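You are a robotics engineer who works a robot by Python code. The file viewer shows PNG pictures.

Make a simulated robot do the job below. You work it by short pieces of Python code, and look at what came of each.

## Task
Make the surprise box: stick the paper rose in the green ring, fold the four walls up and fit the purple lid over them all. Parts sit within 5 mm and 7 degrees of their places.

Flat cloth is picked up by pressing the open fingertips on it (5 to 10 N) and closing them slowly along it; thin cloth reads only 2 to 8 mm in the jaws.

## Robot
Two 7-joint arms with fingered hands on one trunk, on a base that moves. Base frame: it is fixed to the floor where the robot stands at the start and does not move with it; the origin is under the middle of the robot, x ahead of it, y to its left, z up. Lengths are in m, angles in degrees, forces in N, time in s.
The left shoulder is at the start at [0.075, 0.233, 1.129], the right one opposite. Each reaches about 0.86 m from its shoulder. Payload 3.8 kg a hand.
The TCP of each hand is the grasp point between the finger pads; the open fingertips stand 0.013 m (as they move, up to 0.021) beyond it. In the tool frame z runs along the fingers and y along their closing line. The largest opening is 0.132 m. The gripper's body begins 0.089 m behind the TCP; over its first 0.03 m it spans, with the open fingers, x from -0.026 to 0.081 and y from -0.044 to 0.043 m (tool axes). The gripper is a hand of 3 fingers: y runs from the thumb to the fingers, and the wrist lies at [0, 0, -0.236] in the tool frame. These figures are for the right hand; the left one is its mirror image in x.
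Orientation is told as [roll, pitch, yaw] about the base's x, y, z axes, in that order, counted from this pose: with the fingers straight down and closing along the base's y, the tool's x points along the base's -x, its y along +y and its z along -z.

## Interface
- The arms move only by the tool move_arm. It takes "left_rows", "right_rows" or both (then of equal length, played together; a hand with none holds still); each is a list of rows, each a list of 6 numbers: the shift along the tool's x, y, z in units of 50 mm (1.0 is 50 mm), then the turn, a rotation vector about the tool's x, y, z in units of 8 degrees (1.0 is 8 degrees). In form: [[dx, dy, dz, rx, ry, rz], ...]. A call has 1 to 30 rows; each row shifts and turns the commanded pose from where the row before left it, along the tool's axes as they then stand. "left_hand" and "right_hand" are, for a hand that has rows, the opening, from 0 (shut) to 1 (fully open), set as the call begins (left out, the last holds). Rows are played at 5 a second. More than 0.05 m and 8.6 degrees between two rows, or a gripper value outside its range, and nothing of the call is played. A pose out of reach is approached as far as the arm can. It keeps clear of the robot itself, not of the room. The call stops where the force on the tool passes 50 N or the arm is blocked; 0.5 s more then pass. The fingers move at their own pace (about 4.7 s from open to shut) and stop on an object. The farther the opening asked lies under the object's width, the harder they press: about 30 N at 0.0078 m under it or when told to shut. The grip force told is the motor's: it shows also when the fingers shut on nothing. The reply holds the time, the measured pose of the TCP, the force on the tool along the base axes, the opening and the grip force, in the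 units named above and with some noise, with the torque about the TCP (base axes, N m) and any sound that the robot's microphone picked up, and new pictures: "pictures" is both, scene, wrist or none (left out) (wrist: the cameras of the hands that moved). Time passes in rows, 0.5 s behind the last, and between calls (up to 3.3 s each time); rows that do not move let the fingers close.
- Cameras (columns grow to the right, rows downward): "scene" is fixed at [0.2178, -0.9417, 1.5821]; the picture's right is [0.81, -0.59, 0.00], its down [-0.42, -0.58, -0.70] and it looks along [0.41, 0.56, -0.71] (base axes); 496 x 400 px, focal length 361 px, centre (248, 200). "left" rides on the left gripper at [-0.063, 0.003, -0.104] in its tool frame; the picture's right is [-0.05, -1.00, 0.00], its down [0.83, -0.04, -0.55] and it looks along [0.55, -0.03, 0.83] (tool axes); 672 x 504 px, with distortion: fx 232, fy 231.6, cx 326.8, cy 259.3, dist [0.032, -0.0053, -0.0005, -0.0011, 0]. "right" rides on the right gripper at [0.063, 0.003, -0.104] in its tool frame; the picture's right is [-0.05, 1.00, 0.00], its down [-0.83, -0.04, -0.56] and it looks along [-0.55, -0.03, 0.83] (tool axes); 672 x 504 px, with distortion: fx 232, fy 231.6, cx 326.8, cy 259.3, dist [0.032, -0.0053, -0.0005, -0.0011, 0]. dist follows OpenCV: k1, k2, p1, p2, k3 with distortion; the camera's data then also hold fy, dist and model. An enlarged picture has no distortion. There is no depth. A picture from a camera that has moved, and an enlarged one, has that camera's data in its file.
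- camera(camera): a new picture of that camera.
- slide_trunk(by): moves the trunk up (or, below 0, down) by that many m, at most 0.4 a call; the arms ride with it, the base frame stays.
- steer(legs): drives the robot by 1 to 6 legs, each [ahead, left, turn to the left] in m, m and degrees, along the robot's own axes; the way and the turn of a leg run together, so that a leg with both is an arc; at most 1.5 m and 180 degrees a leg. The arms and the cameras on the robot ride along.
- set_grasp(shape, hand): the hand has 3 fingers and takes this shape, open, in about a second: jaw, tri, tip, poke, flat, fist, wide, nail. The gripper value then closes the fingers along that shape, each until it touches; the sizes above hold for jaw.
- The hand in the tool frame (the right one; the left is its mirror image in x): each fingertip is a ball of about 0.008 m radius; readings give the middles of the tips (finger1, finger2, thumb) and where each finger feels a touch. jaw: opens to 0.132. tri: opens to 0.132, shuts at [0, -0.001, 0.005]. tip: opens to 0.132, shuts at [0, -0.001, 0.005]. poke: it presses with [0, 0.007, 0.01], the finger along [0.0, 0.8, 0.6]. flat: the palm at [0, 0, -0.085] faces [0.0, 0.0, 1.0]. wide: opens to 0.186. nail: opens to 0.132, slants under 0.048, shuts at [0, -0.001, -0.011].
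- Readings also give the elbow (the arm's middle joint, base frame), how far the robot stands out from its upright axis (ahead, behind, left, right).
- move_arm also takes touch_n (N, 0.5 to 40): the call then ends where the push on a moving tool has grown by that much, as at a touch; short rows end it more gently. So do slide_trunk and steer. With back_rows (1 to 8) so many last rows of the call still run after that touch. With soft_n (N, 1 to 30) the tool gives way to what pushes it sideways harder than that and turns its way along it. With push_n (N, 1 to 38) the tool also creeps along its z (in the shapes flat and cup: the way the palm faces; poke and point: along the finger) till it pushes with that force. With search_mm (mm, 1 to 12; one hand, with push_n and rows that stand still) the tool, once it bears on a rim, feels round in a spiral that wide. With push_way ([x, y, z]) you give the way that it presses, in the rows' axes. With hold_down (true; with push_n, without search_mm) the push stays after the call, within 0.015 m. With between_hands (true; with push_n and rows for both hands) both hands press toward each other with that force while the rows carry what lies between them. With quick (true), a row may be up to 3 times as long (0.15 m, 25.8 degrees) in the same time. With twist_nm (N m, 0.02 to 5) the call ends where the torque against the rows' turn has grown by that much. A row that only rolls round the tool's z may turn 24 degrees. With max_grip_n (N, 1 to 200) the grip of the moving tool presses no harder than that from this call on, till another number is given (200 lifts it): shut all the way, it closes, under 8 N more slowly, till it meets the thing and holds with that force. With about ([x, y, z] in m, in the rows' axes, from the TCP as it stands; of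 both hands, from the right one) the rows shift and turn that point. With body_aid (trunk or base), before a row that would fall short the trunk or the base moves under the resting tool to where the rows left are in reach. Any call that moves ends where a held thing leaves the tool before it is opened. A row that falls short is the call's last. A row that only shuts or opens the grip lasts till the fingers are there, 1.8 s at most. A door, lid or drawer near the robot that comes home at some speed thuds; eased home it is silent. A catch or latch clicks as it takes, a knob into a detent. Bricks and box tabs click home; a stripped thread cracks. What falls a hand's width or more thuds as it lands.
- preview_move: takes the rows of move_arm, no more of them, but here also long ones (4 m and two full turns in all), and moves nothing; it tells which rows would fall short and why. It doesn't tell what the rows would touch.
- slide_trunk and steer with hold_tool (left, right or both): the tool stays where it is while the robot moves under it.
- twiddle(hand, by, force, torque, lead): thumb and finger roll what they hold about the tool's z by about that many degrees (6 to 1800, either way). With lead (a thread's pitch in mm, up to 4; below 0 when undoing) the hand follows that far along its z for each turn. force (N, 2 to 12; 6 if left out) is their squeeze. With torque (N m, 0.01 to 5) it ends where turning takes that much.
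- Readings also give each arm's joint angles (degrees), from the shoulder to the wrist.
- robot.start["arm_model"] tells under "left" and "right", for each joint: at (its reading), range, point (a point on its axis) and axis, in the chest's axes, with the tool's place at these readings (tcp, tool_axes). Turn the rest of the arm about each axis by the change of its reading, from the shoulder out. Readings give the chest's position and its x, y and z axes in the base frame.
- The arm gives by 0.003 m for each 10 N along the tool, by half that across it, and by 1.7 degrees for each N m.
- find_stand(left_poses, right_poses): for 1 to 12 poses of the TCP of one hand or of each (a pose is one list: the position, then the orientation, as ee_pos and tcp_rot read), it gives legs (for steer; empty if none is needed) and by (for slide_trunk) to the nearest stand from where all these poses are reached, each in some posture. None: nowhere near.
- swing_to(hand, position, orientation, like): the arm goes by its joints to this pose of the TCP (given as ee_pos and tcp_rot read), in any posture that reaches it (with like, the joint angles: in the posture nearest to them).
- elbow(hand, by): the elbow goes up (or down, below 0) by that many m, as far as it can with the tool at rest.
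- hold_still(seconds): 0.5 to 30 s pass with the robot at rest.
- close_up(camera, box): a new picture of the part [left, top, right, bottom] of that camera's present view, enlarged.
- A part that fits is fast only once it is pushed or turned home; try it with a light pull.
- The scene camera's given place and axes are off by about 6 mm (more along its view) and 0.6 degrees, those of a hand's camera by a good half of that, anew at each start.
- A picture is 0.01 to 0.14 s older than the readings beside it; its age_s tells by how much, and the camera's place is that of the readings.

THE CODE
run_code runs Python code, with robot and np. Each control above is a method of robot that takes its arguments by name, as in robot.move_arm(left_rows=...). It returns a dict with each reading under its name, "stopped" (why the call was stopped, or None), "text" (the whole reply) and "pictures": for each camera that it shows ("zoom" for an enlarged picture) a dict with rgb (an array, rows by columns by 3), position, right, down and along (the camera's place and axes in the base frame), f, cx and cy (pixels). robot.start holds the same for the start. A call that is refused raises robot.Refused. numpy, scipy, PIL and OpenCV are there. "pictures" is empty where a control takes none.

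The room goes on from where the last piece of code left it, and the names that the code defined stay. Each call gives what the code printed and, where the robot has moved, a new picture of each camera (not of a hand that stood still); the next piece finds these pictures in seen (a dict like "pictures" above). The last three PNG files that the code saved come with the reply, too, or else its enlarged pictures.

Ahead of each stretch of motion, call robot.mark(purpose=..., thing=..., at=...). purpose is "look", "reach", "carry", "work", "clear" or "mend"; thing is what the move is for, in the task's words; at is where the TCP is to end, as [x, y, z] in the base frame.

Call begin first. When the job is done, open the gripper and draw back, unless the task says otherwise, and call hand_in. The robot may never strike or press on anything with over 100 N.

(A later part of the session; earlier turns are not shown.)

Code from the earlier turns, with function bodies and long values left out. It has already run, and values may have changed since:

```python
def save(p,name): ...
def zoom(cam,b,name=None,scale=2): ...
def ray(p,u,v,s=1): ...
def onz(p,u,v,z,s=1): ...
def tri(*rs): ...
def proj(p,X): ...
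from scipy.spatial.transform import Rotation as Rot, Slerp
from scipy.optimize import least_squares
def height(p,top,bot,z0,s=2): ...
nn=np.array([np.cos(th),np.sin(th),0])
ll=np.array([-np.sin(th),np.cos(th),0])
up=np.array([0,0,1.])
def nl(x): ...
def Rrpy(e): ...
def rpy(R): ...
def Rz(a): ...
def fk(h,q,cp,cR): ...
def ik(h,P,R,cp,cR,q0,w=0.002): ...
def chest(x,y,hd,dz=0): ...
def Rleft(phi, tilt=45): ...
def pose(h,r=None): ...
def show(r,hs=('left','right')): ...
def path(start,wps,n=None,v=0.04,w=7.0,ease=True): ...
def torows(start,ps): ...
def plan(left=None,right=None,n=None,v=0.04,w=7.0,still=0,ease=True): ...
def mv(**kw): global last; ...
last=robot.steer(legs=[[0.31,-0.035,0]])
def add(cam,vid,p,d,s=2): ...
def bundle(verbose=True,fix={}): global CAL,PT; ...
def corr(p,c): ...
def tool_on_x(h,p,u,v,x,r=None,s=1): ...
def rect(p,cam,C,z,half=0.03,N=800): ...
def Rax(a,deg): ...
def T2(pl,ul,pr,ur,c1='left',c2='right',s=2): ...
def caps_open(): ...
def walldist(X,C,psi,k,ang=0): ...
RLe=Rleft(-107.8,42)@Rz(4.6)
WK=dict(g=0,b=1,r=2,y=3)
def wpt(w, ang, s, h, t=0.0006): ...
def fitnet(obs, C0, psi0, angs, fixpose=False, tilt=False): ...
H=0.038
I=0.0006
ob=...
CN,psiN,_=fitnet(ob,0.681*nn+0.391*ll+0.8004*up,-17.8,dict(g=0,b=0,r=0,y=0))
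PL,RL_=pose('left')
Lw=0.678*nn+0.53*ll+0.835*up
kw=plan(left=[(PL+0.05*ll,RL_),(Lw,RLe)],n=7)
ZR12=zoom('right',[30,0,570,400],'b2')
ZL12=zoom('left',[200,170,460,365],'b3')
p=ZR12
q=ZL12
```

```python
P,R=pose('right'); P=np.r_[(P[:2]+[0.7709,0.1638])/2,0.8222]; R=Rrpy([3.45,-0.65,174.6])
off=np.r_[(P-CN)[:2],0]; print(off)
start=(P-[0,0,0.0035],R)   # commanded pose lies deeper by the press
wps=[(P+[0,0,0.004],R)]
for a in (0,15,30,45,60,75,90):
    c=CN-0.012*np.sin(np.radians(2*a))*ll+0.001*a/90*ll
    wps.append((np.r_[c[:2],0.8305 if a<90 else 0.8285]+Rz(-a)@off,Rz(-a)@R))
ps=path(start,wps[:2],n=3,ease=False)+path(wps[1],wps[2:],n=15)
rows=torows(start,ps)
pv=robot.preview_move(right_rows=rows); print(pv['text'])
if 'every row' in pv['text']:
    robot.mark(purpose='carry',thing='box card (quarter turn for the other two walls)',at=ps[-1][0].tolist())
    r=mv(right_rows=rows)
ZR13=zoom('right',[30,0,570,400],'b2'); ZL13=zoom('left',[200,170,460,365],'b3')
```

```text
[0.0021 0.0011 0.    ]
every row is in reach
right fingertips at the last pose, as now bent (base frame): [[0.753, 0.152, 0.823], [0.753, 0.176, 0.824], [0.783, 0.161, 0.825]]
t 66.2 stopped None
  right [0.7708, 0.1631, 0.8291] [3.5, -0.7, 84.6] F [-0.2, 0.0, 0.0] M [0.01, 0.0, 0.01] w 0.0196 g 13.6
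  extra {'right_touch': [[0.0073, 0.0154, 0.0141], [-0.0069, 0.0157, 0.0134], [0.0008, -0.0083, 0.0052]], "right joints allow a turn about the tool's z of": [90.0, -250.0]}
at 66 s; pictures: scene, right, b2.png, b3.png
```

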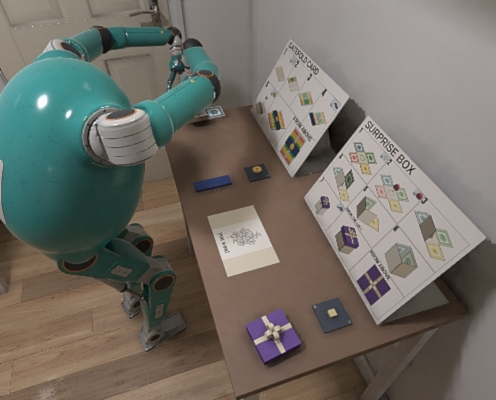

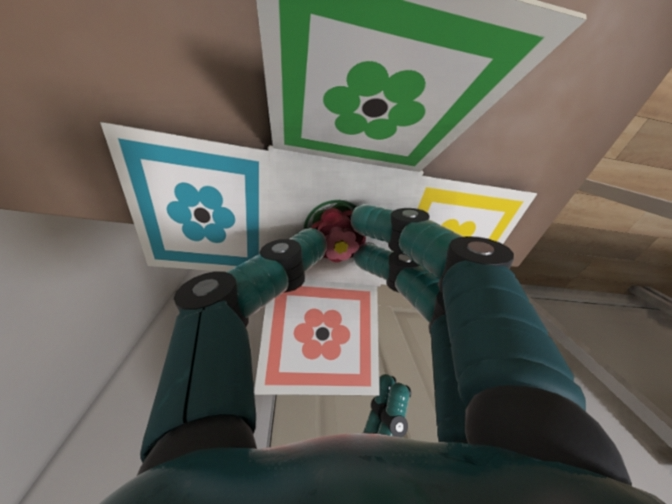

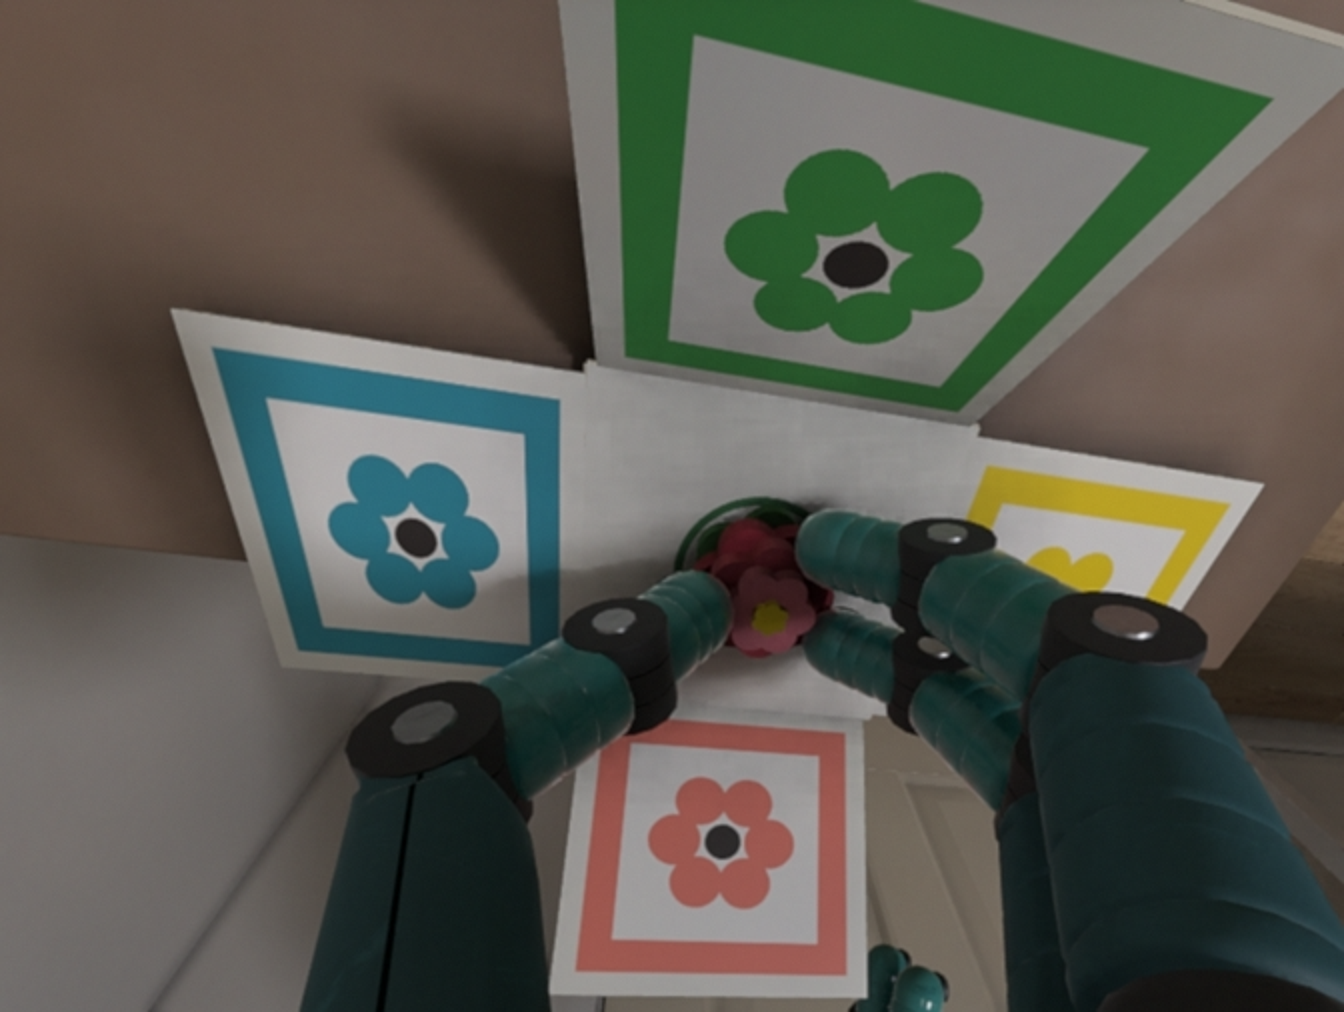

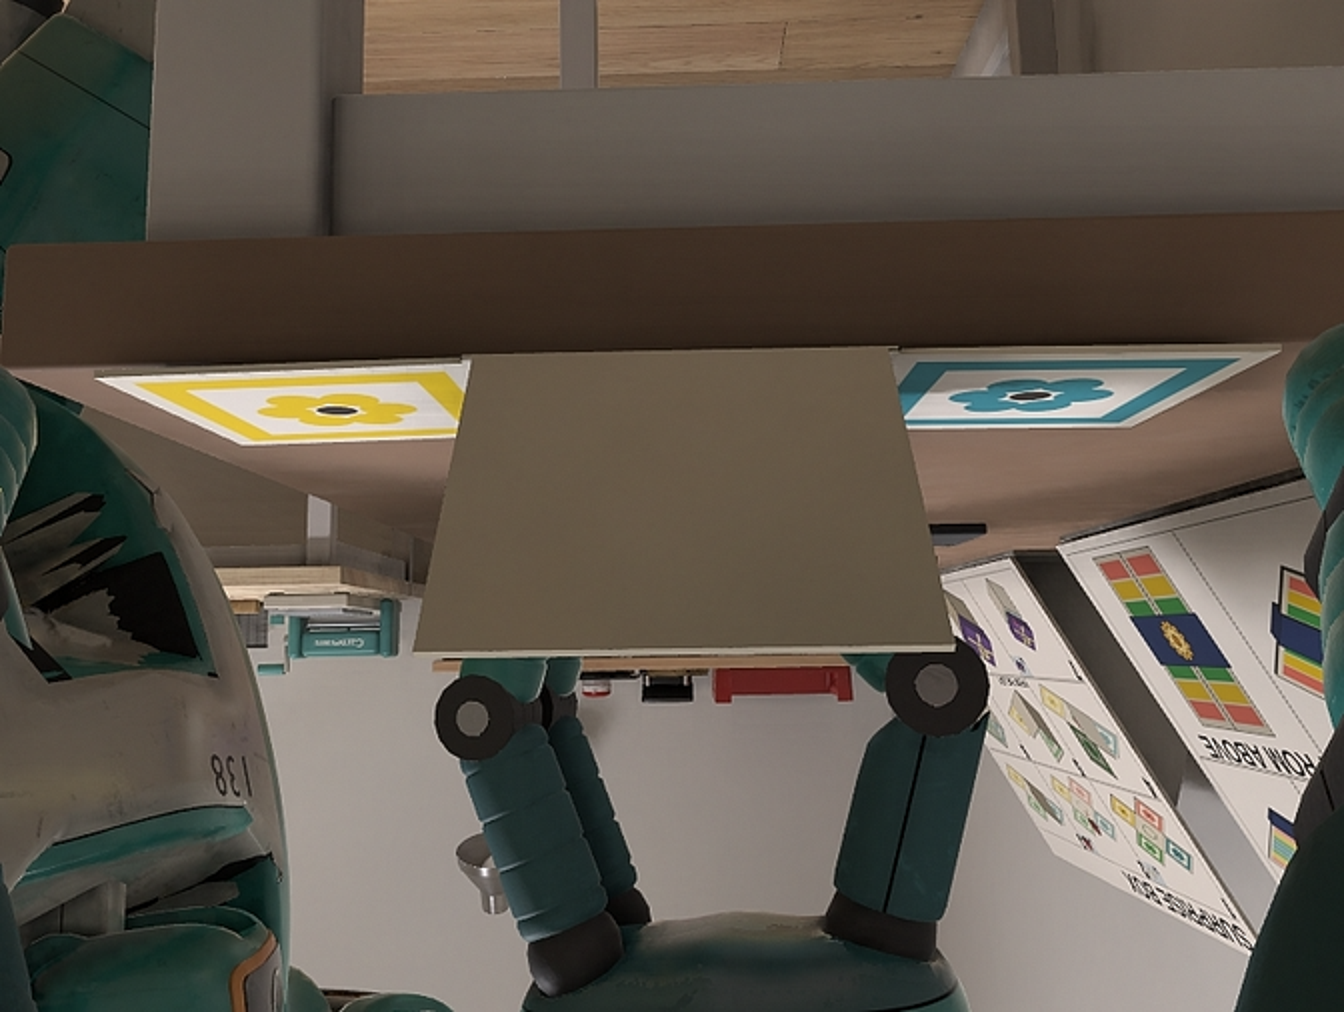

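```python
p=ZR13;q=ZL13
CN,psiN,_=fitnet([('right',p,'b',.035,0,I,(417,538)),('right',p,'y',.07,H,I,(1264,483)),('right',p,'b',.07,H,I,(281,666)),('right',p,'b',.07,-H,I,(171,308)),('right',p,'g',0,.04,I,(586,360)),('right',p,'g',0,-.04,I,(980,424)),
 ('left',q,'y',.035,0,I,(336,410)),('left',q,'b',.035,0,I,(1030,396)),('left',q,'y',.07,-H,I,(94,378)),('left',q,'y',.07,H,I,(241,445)),('left',q,'b',.07,H,I,(1282,350)),('left',q,'b',.07,-H,I,(1129,427))],CN+[0,0,.006],-107.8,dict(b=0,y=0),False,True)
P,R=pose('right'); d=(0.391-CN@ll)*ll
robot.mark(purpose='work',thing='box card (hold it down)',at=[float(P[0]),float(P[1]),0.822])
r=mv(**plan(right=[(np.r_[(P+d)[:2],0.8245],R)],n=2))
r=mv(right_rows=[[0]*6]*7,push_n=10,hold_down=True); print(r['right_fingertips'])
RLg=Rleft(-107.8,12)@Rz(4.6)
Lin=(CN@nn)*nn+0.431*ll+0.779*up
kw=plan(left=[(Lin+0.05*ll+[0,0,0.002],Rleft(-107.8,16)@Rz(4.6)),(Lin,RLg)],n=9)
pv=robot.preview_move(**kw); print(pv['text'])
if 'every row' in pv['text'] and r['right_wrist_force'][2]>6:
    robot.mark(purpose='reach',thing='blue and yellow walls',at=Lin.tolist())
    r=mv(**kw); print(Lin,r['right_wrist_force'],r['left_joint angles'],r['left_elbow'])
ZR13=zoom('right',[30,0,570,400],'b2')
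```

```text
C [0.6809 0.3923 0.8058] psi -107.7 tilt [ 0.3 -0.1] {'b': 0.5, 'y': 1.3} maxres px 5.4
t 67.1 stopped None
  right [0.7699, 0.1607, 0.8233] [3.5, -0.6, 84.7] F [0.4, 0.2, 0.7] M [0.0, 0.05, -0.01] w 0.0196 g 14.1
  extra {'right_touch': [[0.0068, 0.0151, 0.0135], [-0.0072, 0.0152, 0.014], [-0.0005, -0.0081, 0.0053]], "right joints allow a turn about the tool's z of": [90.0, -250.0]}
t 68.8 stopped None
  right [0.7698, 0.1608, 0.8231] [3.6, -0.8, 84.8] F [-0.5, -1.3, 11.2] M [0.01, 0.09, -0.01] w 0.0196 g 14.1
  extra {'left_mean force': [-0.27, 0.04, -0.14], 'right_mean force': [0.28, -0.75, 8.7], 'right_still pressing with': 10, 'right_touch': [[0.0073, 0.0152, 0.0134], [-0.0068, 0.0162, 0.0139], [0.0004, -0.0087, 0.0054]], "right joints allow a turn about the tool's z of": [90.0, -250.0]}
[[0.0125, 0.0166, 0.0053], [-0.0119, 0.0182, 0.0054], [-0.0006, -0.0128, 0.0025]]
every row is in reach
left fingertips at the last pose, as now bent (base frame): [[0.711, 0.222, 0.761], [0.707, 0.217, 0.784], [0.85, 0.173, 0.784]]
t 71.6 stopped None
  left [0.7813, 0.2, 0.7789] [-21.3, 77.3, 50.2] F [0.1, -0.5, -0.3] M [0.0, -0.01, 0.0] w 0.1317 g 0.1
  extra {'right_still pressing with': 10, 'right_touch': [[0.0076, 0.0153, 0.0135], [-0.0073, 0.0153, 0.0136], [0.0001, -0.0092, 0.0054]], "left joints allow a turn about the tool's z of": [150.0, -220.0]}
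[0.7801 0.2022 0.779 ] [-0.4, -0.9, 10.8] [59.3, 52.1, -45.8, 46.2, -35.8, 99.9, -31.0] [0.5828, 0.4008, 0.9515]
at 72 s; pictures: scene, right, left, b2.png
```

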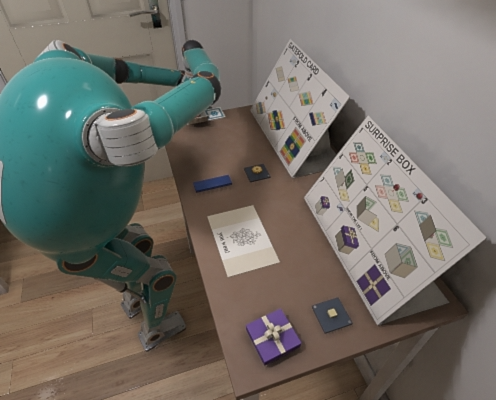

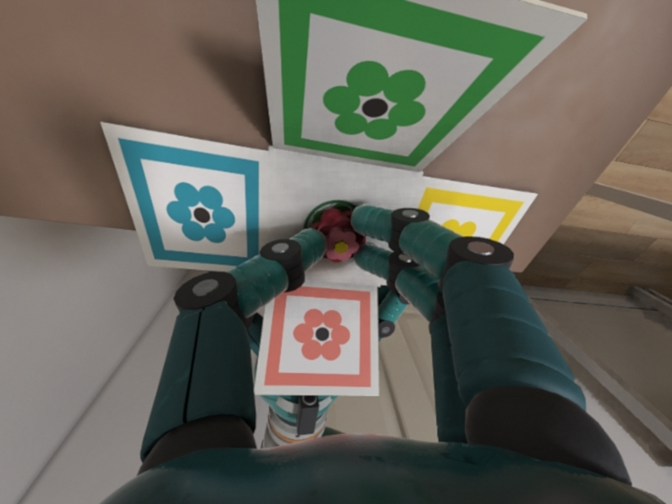

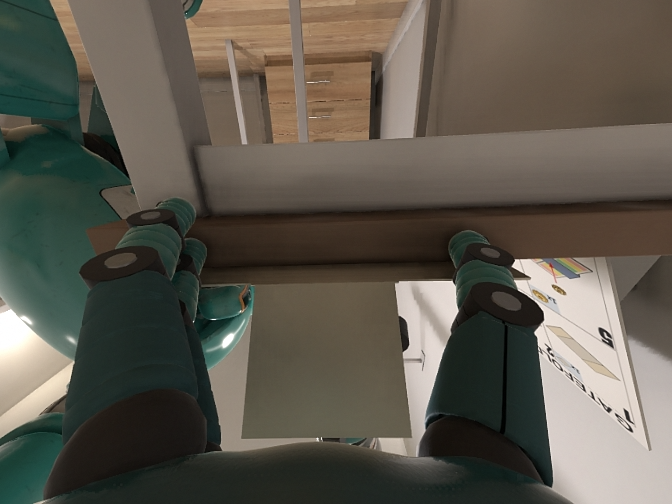

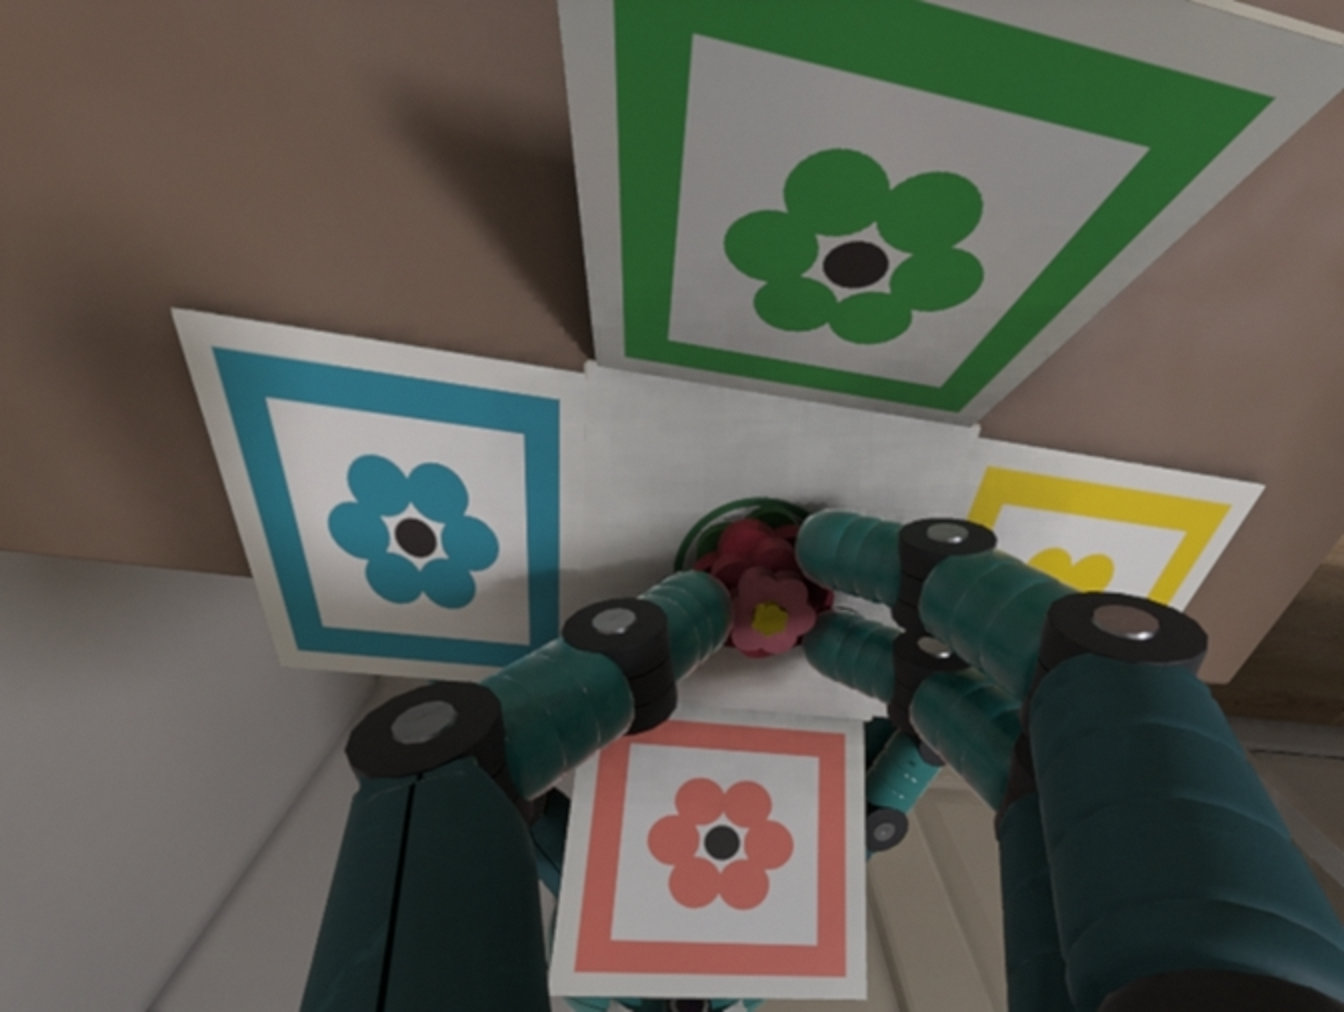

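```python
PL,RL_=pose('left')
T=0.681*nn+0.420*ll+0.834*up
robot.mark(purpose='work',thing='blue and yellow walls (fold up)',at=T.tolist())
kw=plan(left=[(0.6815*nn+0.429*ll+0.815*up,RLg),(T,RLg)],n=9,still=2)
r=mv(**kw,touch_n=7); print(r['right_wrist_force'],r['right_moment'],r['left_fingertips'])
ZR14=zoom('right',[30,0,570,400],'b2')
```

```text
t 74.9 stopped None
  left [0.7756, 0.1936, 0.8331] [-21.3, 77.4, 50.2] F [-0.5, 0.3, -0.3] M [0.01, 0.01, 0.02] w 0.1315 g 0.2
  extra {'left_mean force': [0.56, 0.19, -0.81], 'left_touch': [None, [0.0151, 0.0654, -0.0081], [0.0057, -0.0635, -0.0097]], 'right_mean force': [-0.41, -0.95, 10.5], 'right_still pressing with': 10, 'right_touch': [[0.0072, 0.0156, 0.013], [-0.0069, 0.0165, 0.014], [-0.0005, -0.0086, 0.0046]], "left joints allow a turn about the tool's z of": [160.0, -220.0]}
[0.5, -0.3, 10.3] [0.05, 0.1, 0.01] [[-0.0116, 0.0739, 0.0047], [0.0118, 0.0741, 0.0044], [-0.0003, -0.0741, 0.0031]]
at 75 s; pictures: scene, left, b2.png
```

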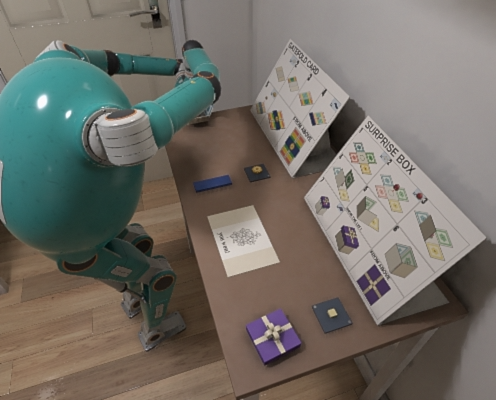

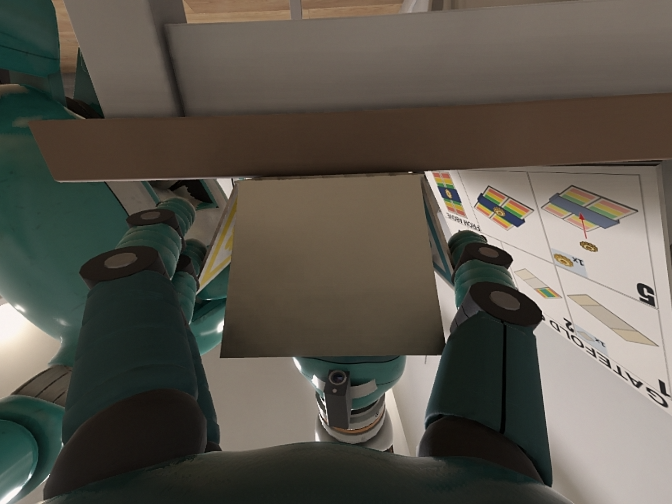

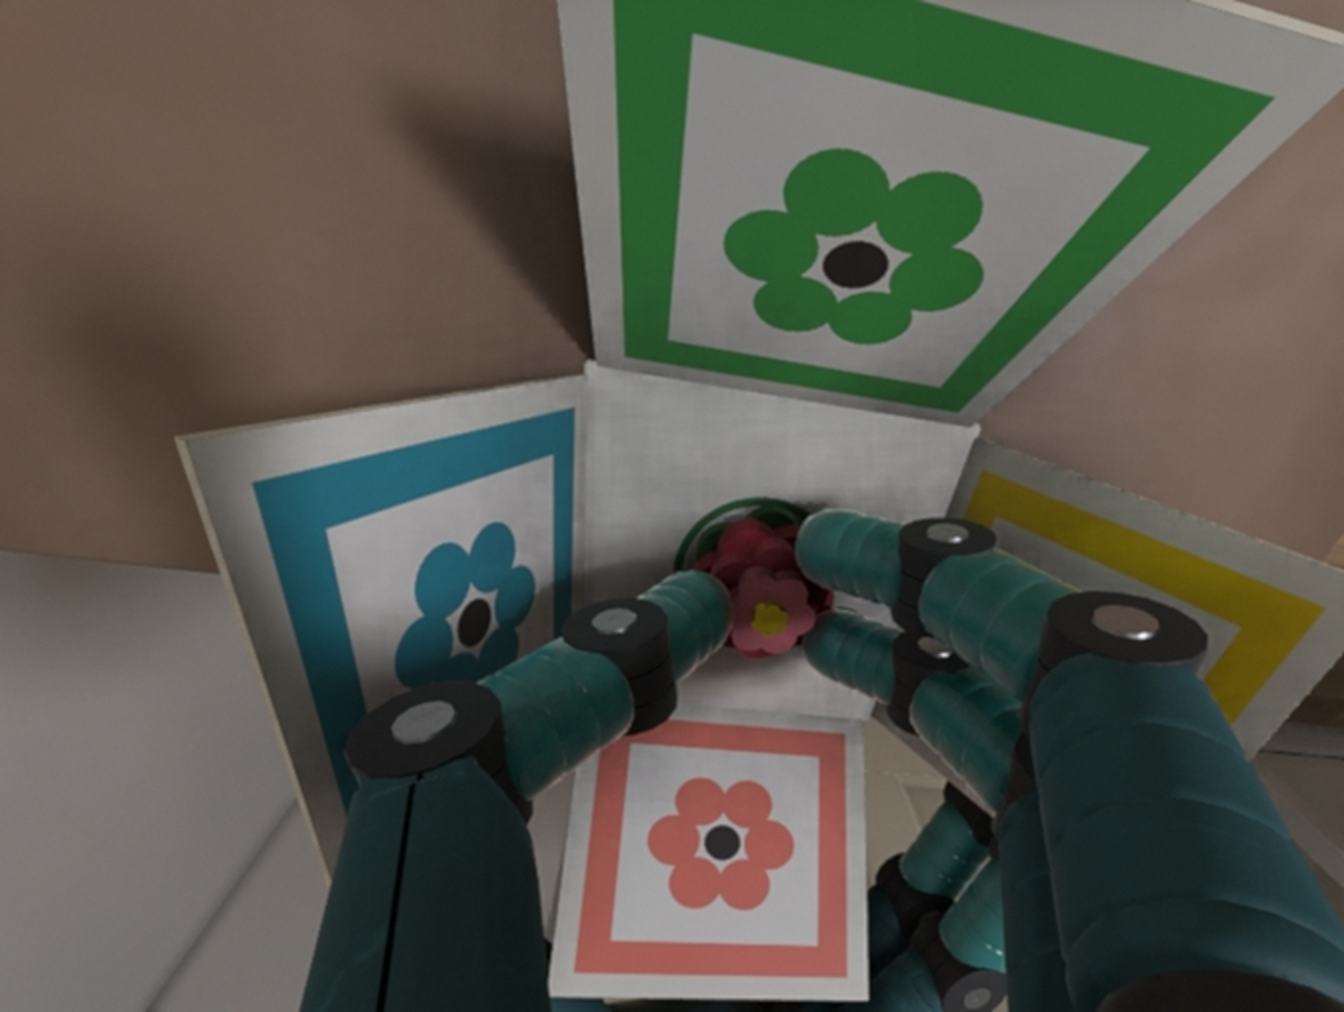

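```python
P,R=pose('right'); PL,RL_=pose('left')
CN=0.681*nn+0.3895*ll+0.8004*up
Rh=Rrpy([0,0,72.2]); Th=CN-0.008*ll; Th[2]=0.892
robot.mark(purpose='clear',thing='paper rose',at=Th.tolist())
r=mv(right_rows=[[0,0,-0.055,0,0,0]],left_rows=torows((PL,RL_),[(PL-[0,0,0.0012],RL_)]))
P,R=pose('right')
kw=plan(right=[(P+[0,0,0.025],R),(Th,Rh)],n=7); kw['right_rows']=[[0]*6,[0,0,-0.01,0,0,0],[0,0,-0.015,0,0,0]]+kw['right_rows']
r=mv(**kw,right_hand=0.27)
ZR14=zoom('right',[130,20,530,320],'b2'); save(robot.camera(camera='left')['pictures']['left'],'b3.png')
```

```text
t 75.6 stopped None
  left [0.7761, 0.1941, 0.8328] [-21.2, 77.4, 50.3] F [0.4, 0.5, -0.8] M [0.01, 0.05, 0.01] w 0.1318 g 0.1
  right [0.7698, 0.1609, 0.8232] [3.6, -0.8, 84.8] F [-0.2, 0.6, 4.3] M [-0.01, 0.03, 0.01] w 0.0196 g 14.1
  extra {'left_touch': [None, [0.0149, 0.0646, -0.0092], [0.0055, -0.0652, -0.0097]], 'right_touch': [[0.0068, 0.0153, 0.0137], [-0.0077, 0.0162, 0.0135], [-0.0001, -0.0071, 0.0053]], "left joints allow a turn about the tool's z of": [160.0, -220.0], "right joints allow a turn about the tool's z of": [90.0, -250.0]}
t 79.3 stopped None
  right [0.7657, 0.1552, 0.8921] [0.0, 0.0, 71.9] F [0.2, -0.1, 0.4] M [-0.04, 0.01, 0.03] w 0.0358 g 0.0
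  extra {"right joints allow a turn about the tool's z of": [70.0, -260.0]}
at 79 s; pictures: scene, right, b2.png, b3.png
```

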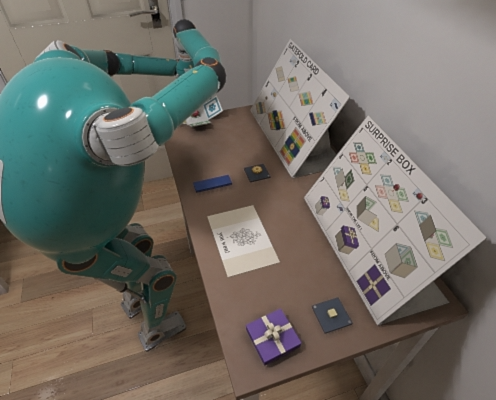

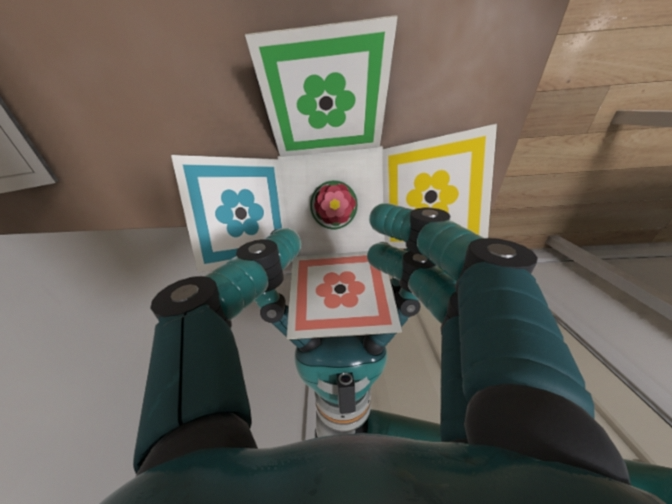

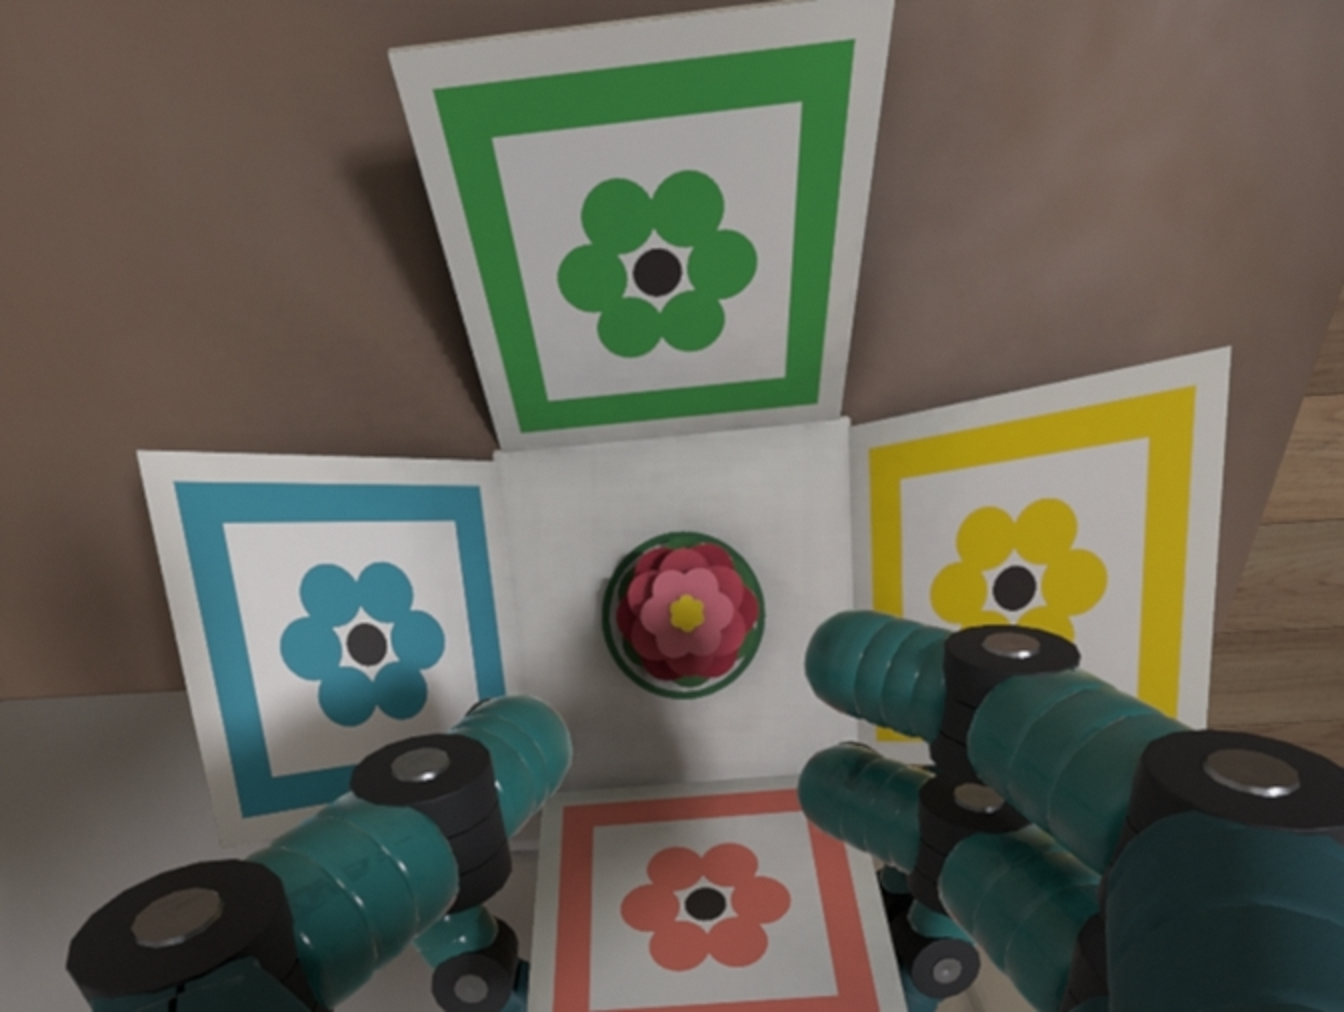

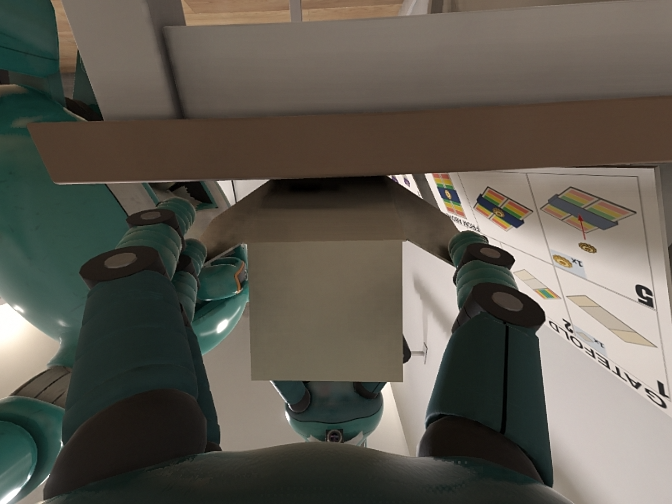

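```python
p=ZR14; q=robot.camera(camera='left')['pictures']['left']
ob=[('right',p,'b',.035,0,I,(367,645)),('right',p,'g',.035,0,I,(657,272)),('right',p,'r',.035,0,I,(705,904)),('right',p,'y',.035,0,I,(1014,588)),('right',p,'y',.07,H,I,(1231,346)),('right',p,'b',.07,-H,I,(137,450)),('right',p,'g',.07,H,I,(389,55)),('right',p,'g',0,.04,I,(493,451)),('right',p,'g',0,-.04,I,(849,416)),
('left',q,'r',.07,H,-I,(252.5*2,380*2)),('left',q,'r',.07,-H,-I,(402.5*2,381.5*2)),('left',q,'r',0,H,-I,(248*2,241.5*2)),('left',q,'r',0,-H,-I,(402*2,239.5*2))]
Ct,pst,an=fitnet(ob,CN+[0,0,.016],-107.8,dict(g=49,b=35,r=49,y=35),False,True)
print(last['left_wrist_force'],last.get('left_touch'))
```

```text
C [0.6793 0.389  0.8137] psi -106.1 tilt [ 0.2 20.4] {'b': 33.7, 'g': 49.0, 'r': 51.9, 'y': 30.6} maxres px 6.0
[0.3, 0.0, -0.2] None
at 79 s; pictures: none, as the robot has not moved
```

```python
robot.mark(purpose='work',thing='paper rose (press, holding the card down)',at=(0.6795*nn+0.390*ll+0.833*up).tolist())
st_=pose('right')
a=(0.6785*nn+0.3825*ll+0.852*up,Rh); b=(0.6795*nn+0.389*ll+0.837*up,Rh)
rows=[[0]*6]*2+torows(st_,path(st_,[a],n=5)+path(a,[(a[0]-[0,0,0.004],Rh),b],n=5,ease=False))
r=mv(right_rows=rows,right_hand=0.03); print(r['left_wrist_force'],r['right_fingertips'])
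ZR14=zoom('right',[30,0,570,400],'b2'); save(robot.camera(camera='left')['pictures']['left'],'b3.png')
```

```text
t 83.2 stopped None
  right [0.7656, 0.1618, 0.8365] [0.0, 0.2, 72.4] F [-0.3, -0.5, 0.9] M [-0.05, 0.0, 0.0] w 0.0046 g 0.2
  extra {'left_touch': [None, [0.015, 0.0668, -0.0005], [0.0058, -0.0666, -0.0075]], 'right_touch': [None, None, [0.0002, -0.009, 0.0117]], "right joints allow a turn about the tool's z of": [80.0, -260.0]}
[0.3, -0.6, 0.4] [[0.0113, 0.0098, 0.0053], [-0.0119, 0.0105, 0.0051], [0.0004, -0.0112, 0.0038]]
at 83 s; pictures: scene, right, b2.png, b3.png
```

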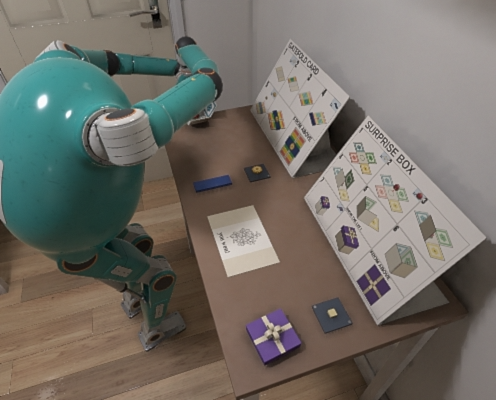

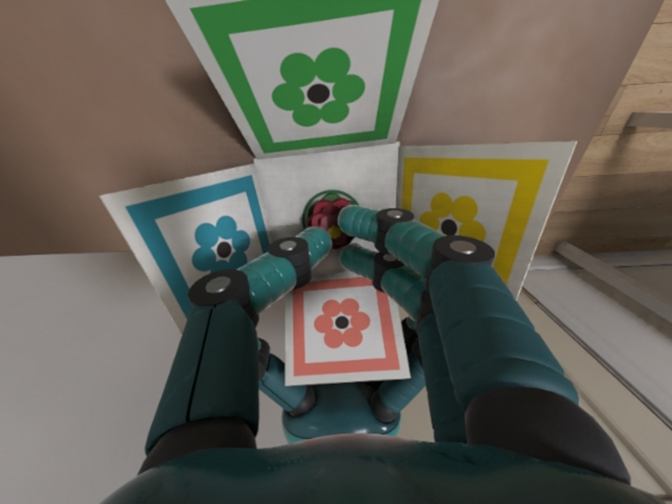

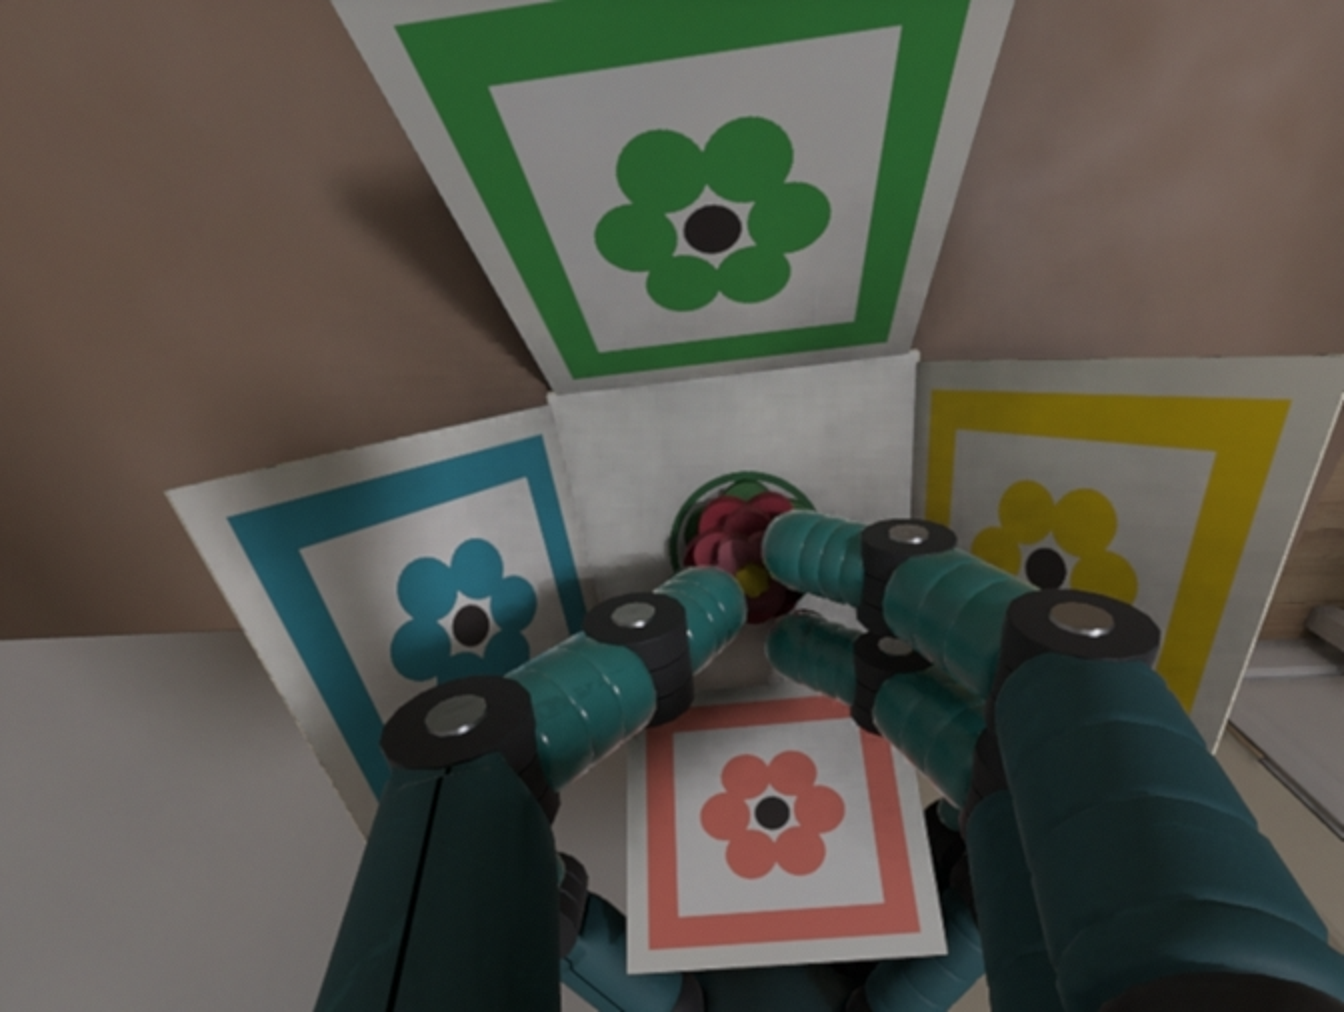

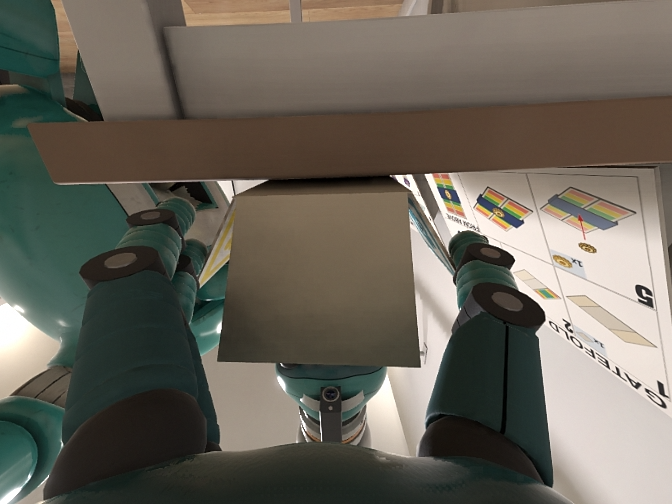

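```python
p=ZR14; q=robot.camera(camera='left')['pictures']['left']
ob=[('right',p,'b',.035,0,I,(471,625)),('right',p,'g',.035,0,I,(713,229)),('right',p,'r',.035,0,I,(772,813)),('right',p,'y',.035,0,I,(1046,569)),('right',p,'b',.07,-H,I,(167,493)),('right',p,'r',.07,H,I,(947,953)),('right',p,'r',.07,-H,I,(627,974)),('right',p,'g',0,.04,I,(547,394)),('right',p,'g',0,-.04,I,(919,350)),
('left',q,'r',.07,H,-I,(217.5*2,361*2)),('left',q,'r',.07,-H,-I,(420*2,367*2)),('left',q,'r',0,H,-I,(236*2,195*2)),('left',q,'r',0,-H,-I,(407*2,193*2))]
Ct,pst,an=fitnet(ob,CN+[0,0,.004],-107.8,dict(g=49,b=55,r=49,y=55),False,True)
print(nl(pose('right')[0]),'knuckles',tool_on_x('right',p,456,715,0.011,s=2),tool_on_x('right',p,1081,618,0.022,s=2))
```

```text
C [0.6805 0.3886 0.8035] psi -104.4 tilt [0.3 3.5] {'b': 55.2, 'g': 48.7, 'r': 53.3, 'y': 56.5} maxres px 9.1
[0.6795 0.3881 0.8365] knuckles [ 0.011  -0.0414 -0.0424] [ 0.022   0.0374 -0.0429]
at 83 s; pictures: none, as the robot has not moved
```

```python
r=mv(right_rows=[[0.01,0,0,0,0,0]]+[[0]*6]*8,push_n=11,hold_down=True); print(r['right_fingertips'])
ZR14=zoom('right',[30,0,570,400],'b1')
if r['right_wrist_force'][2]>6 and r['right_ee_pos'][2]>0.826:
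    PL,RL_=pose('left')
    robot.mark(purpose='work',thing='blue and yellow walls (fold up)',at=PL.tolist())
    r=mv(**plan(left=[(PL-0.003*ll+[0,0,0.001],RL_)],n=4,still=3),left_hand=0.75,max_grip_n=2.5); print(r['left_fingertips'],r['right_wrist_force'])
ZR14=zoom('right',[30,0,570,400],'b2')
```

```text
t 85.4 stopped None
  right [0.7641, 0.1627, 0.8314] [-0.2, 0.0, 72.4] F [0.5, -1.8, 11.2] M [-0.06, -0.1, 0.01] w 0.0033 g 0.0
  extra {'left_mean force': [0.22, 0.56, -0.4], 'left_touch': [None, [0.0145, 0.0662, -0.0011], [0.0052, -0.0652, -0.0101]], 'right_mean force': [0.6, -0.63, 9.77], 'right_still pressing with': 11, 'right_touch': [[0.0068, 0.0073, 0.0133], None, [0.0005, -0.0084, 0.0111]], "right joints allow a turn about the tool's z of": [80.0, -260.0]}
[[0.0126, 0.0097, 0.0051], [-0.0119, 0.0105, 0.0051], [0.0004, -0.0112, 0.0038]]
t 87.7 stopped None
  left [0.7747, 0.1887, 0.8347] [-21.3, 77.2, 50.1] F [0.3, 0.3, -0.3] M [-0.01, -0.02, 0.02] w 0.1111 g 2.3
  extra {'left_mean force': [0.32, 0.41, -0.07], 'left_touch': [None, [0.014, 0.0614, -0.0046], [0.0033, -0.0549, 0.0036]], 'right_mean force': [0.13, -0.98, 10.46], 'right_still pressing with': 11, 'right_touch': [[0.0072, 0.0076, 0.0137], None, [0.0011, -0.0083, 0.0111]], "left joints allow a turn about the tool's z of": [160.0, -220.0]}
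[[-0.0123, 0.0597, 0.0058], [0.0113, 0.0662, 0.0047], [0.0001, -0.0624, 0.0049]] [-0.6, -1.2, 11.3]
at 88 s; pictures: scene, right, left, b1.png, b2.png
```

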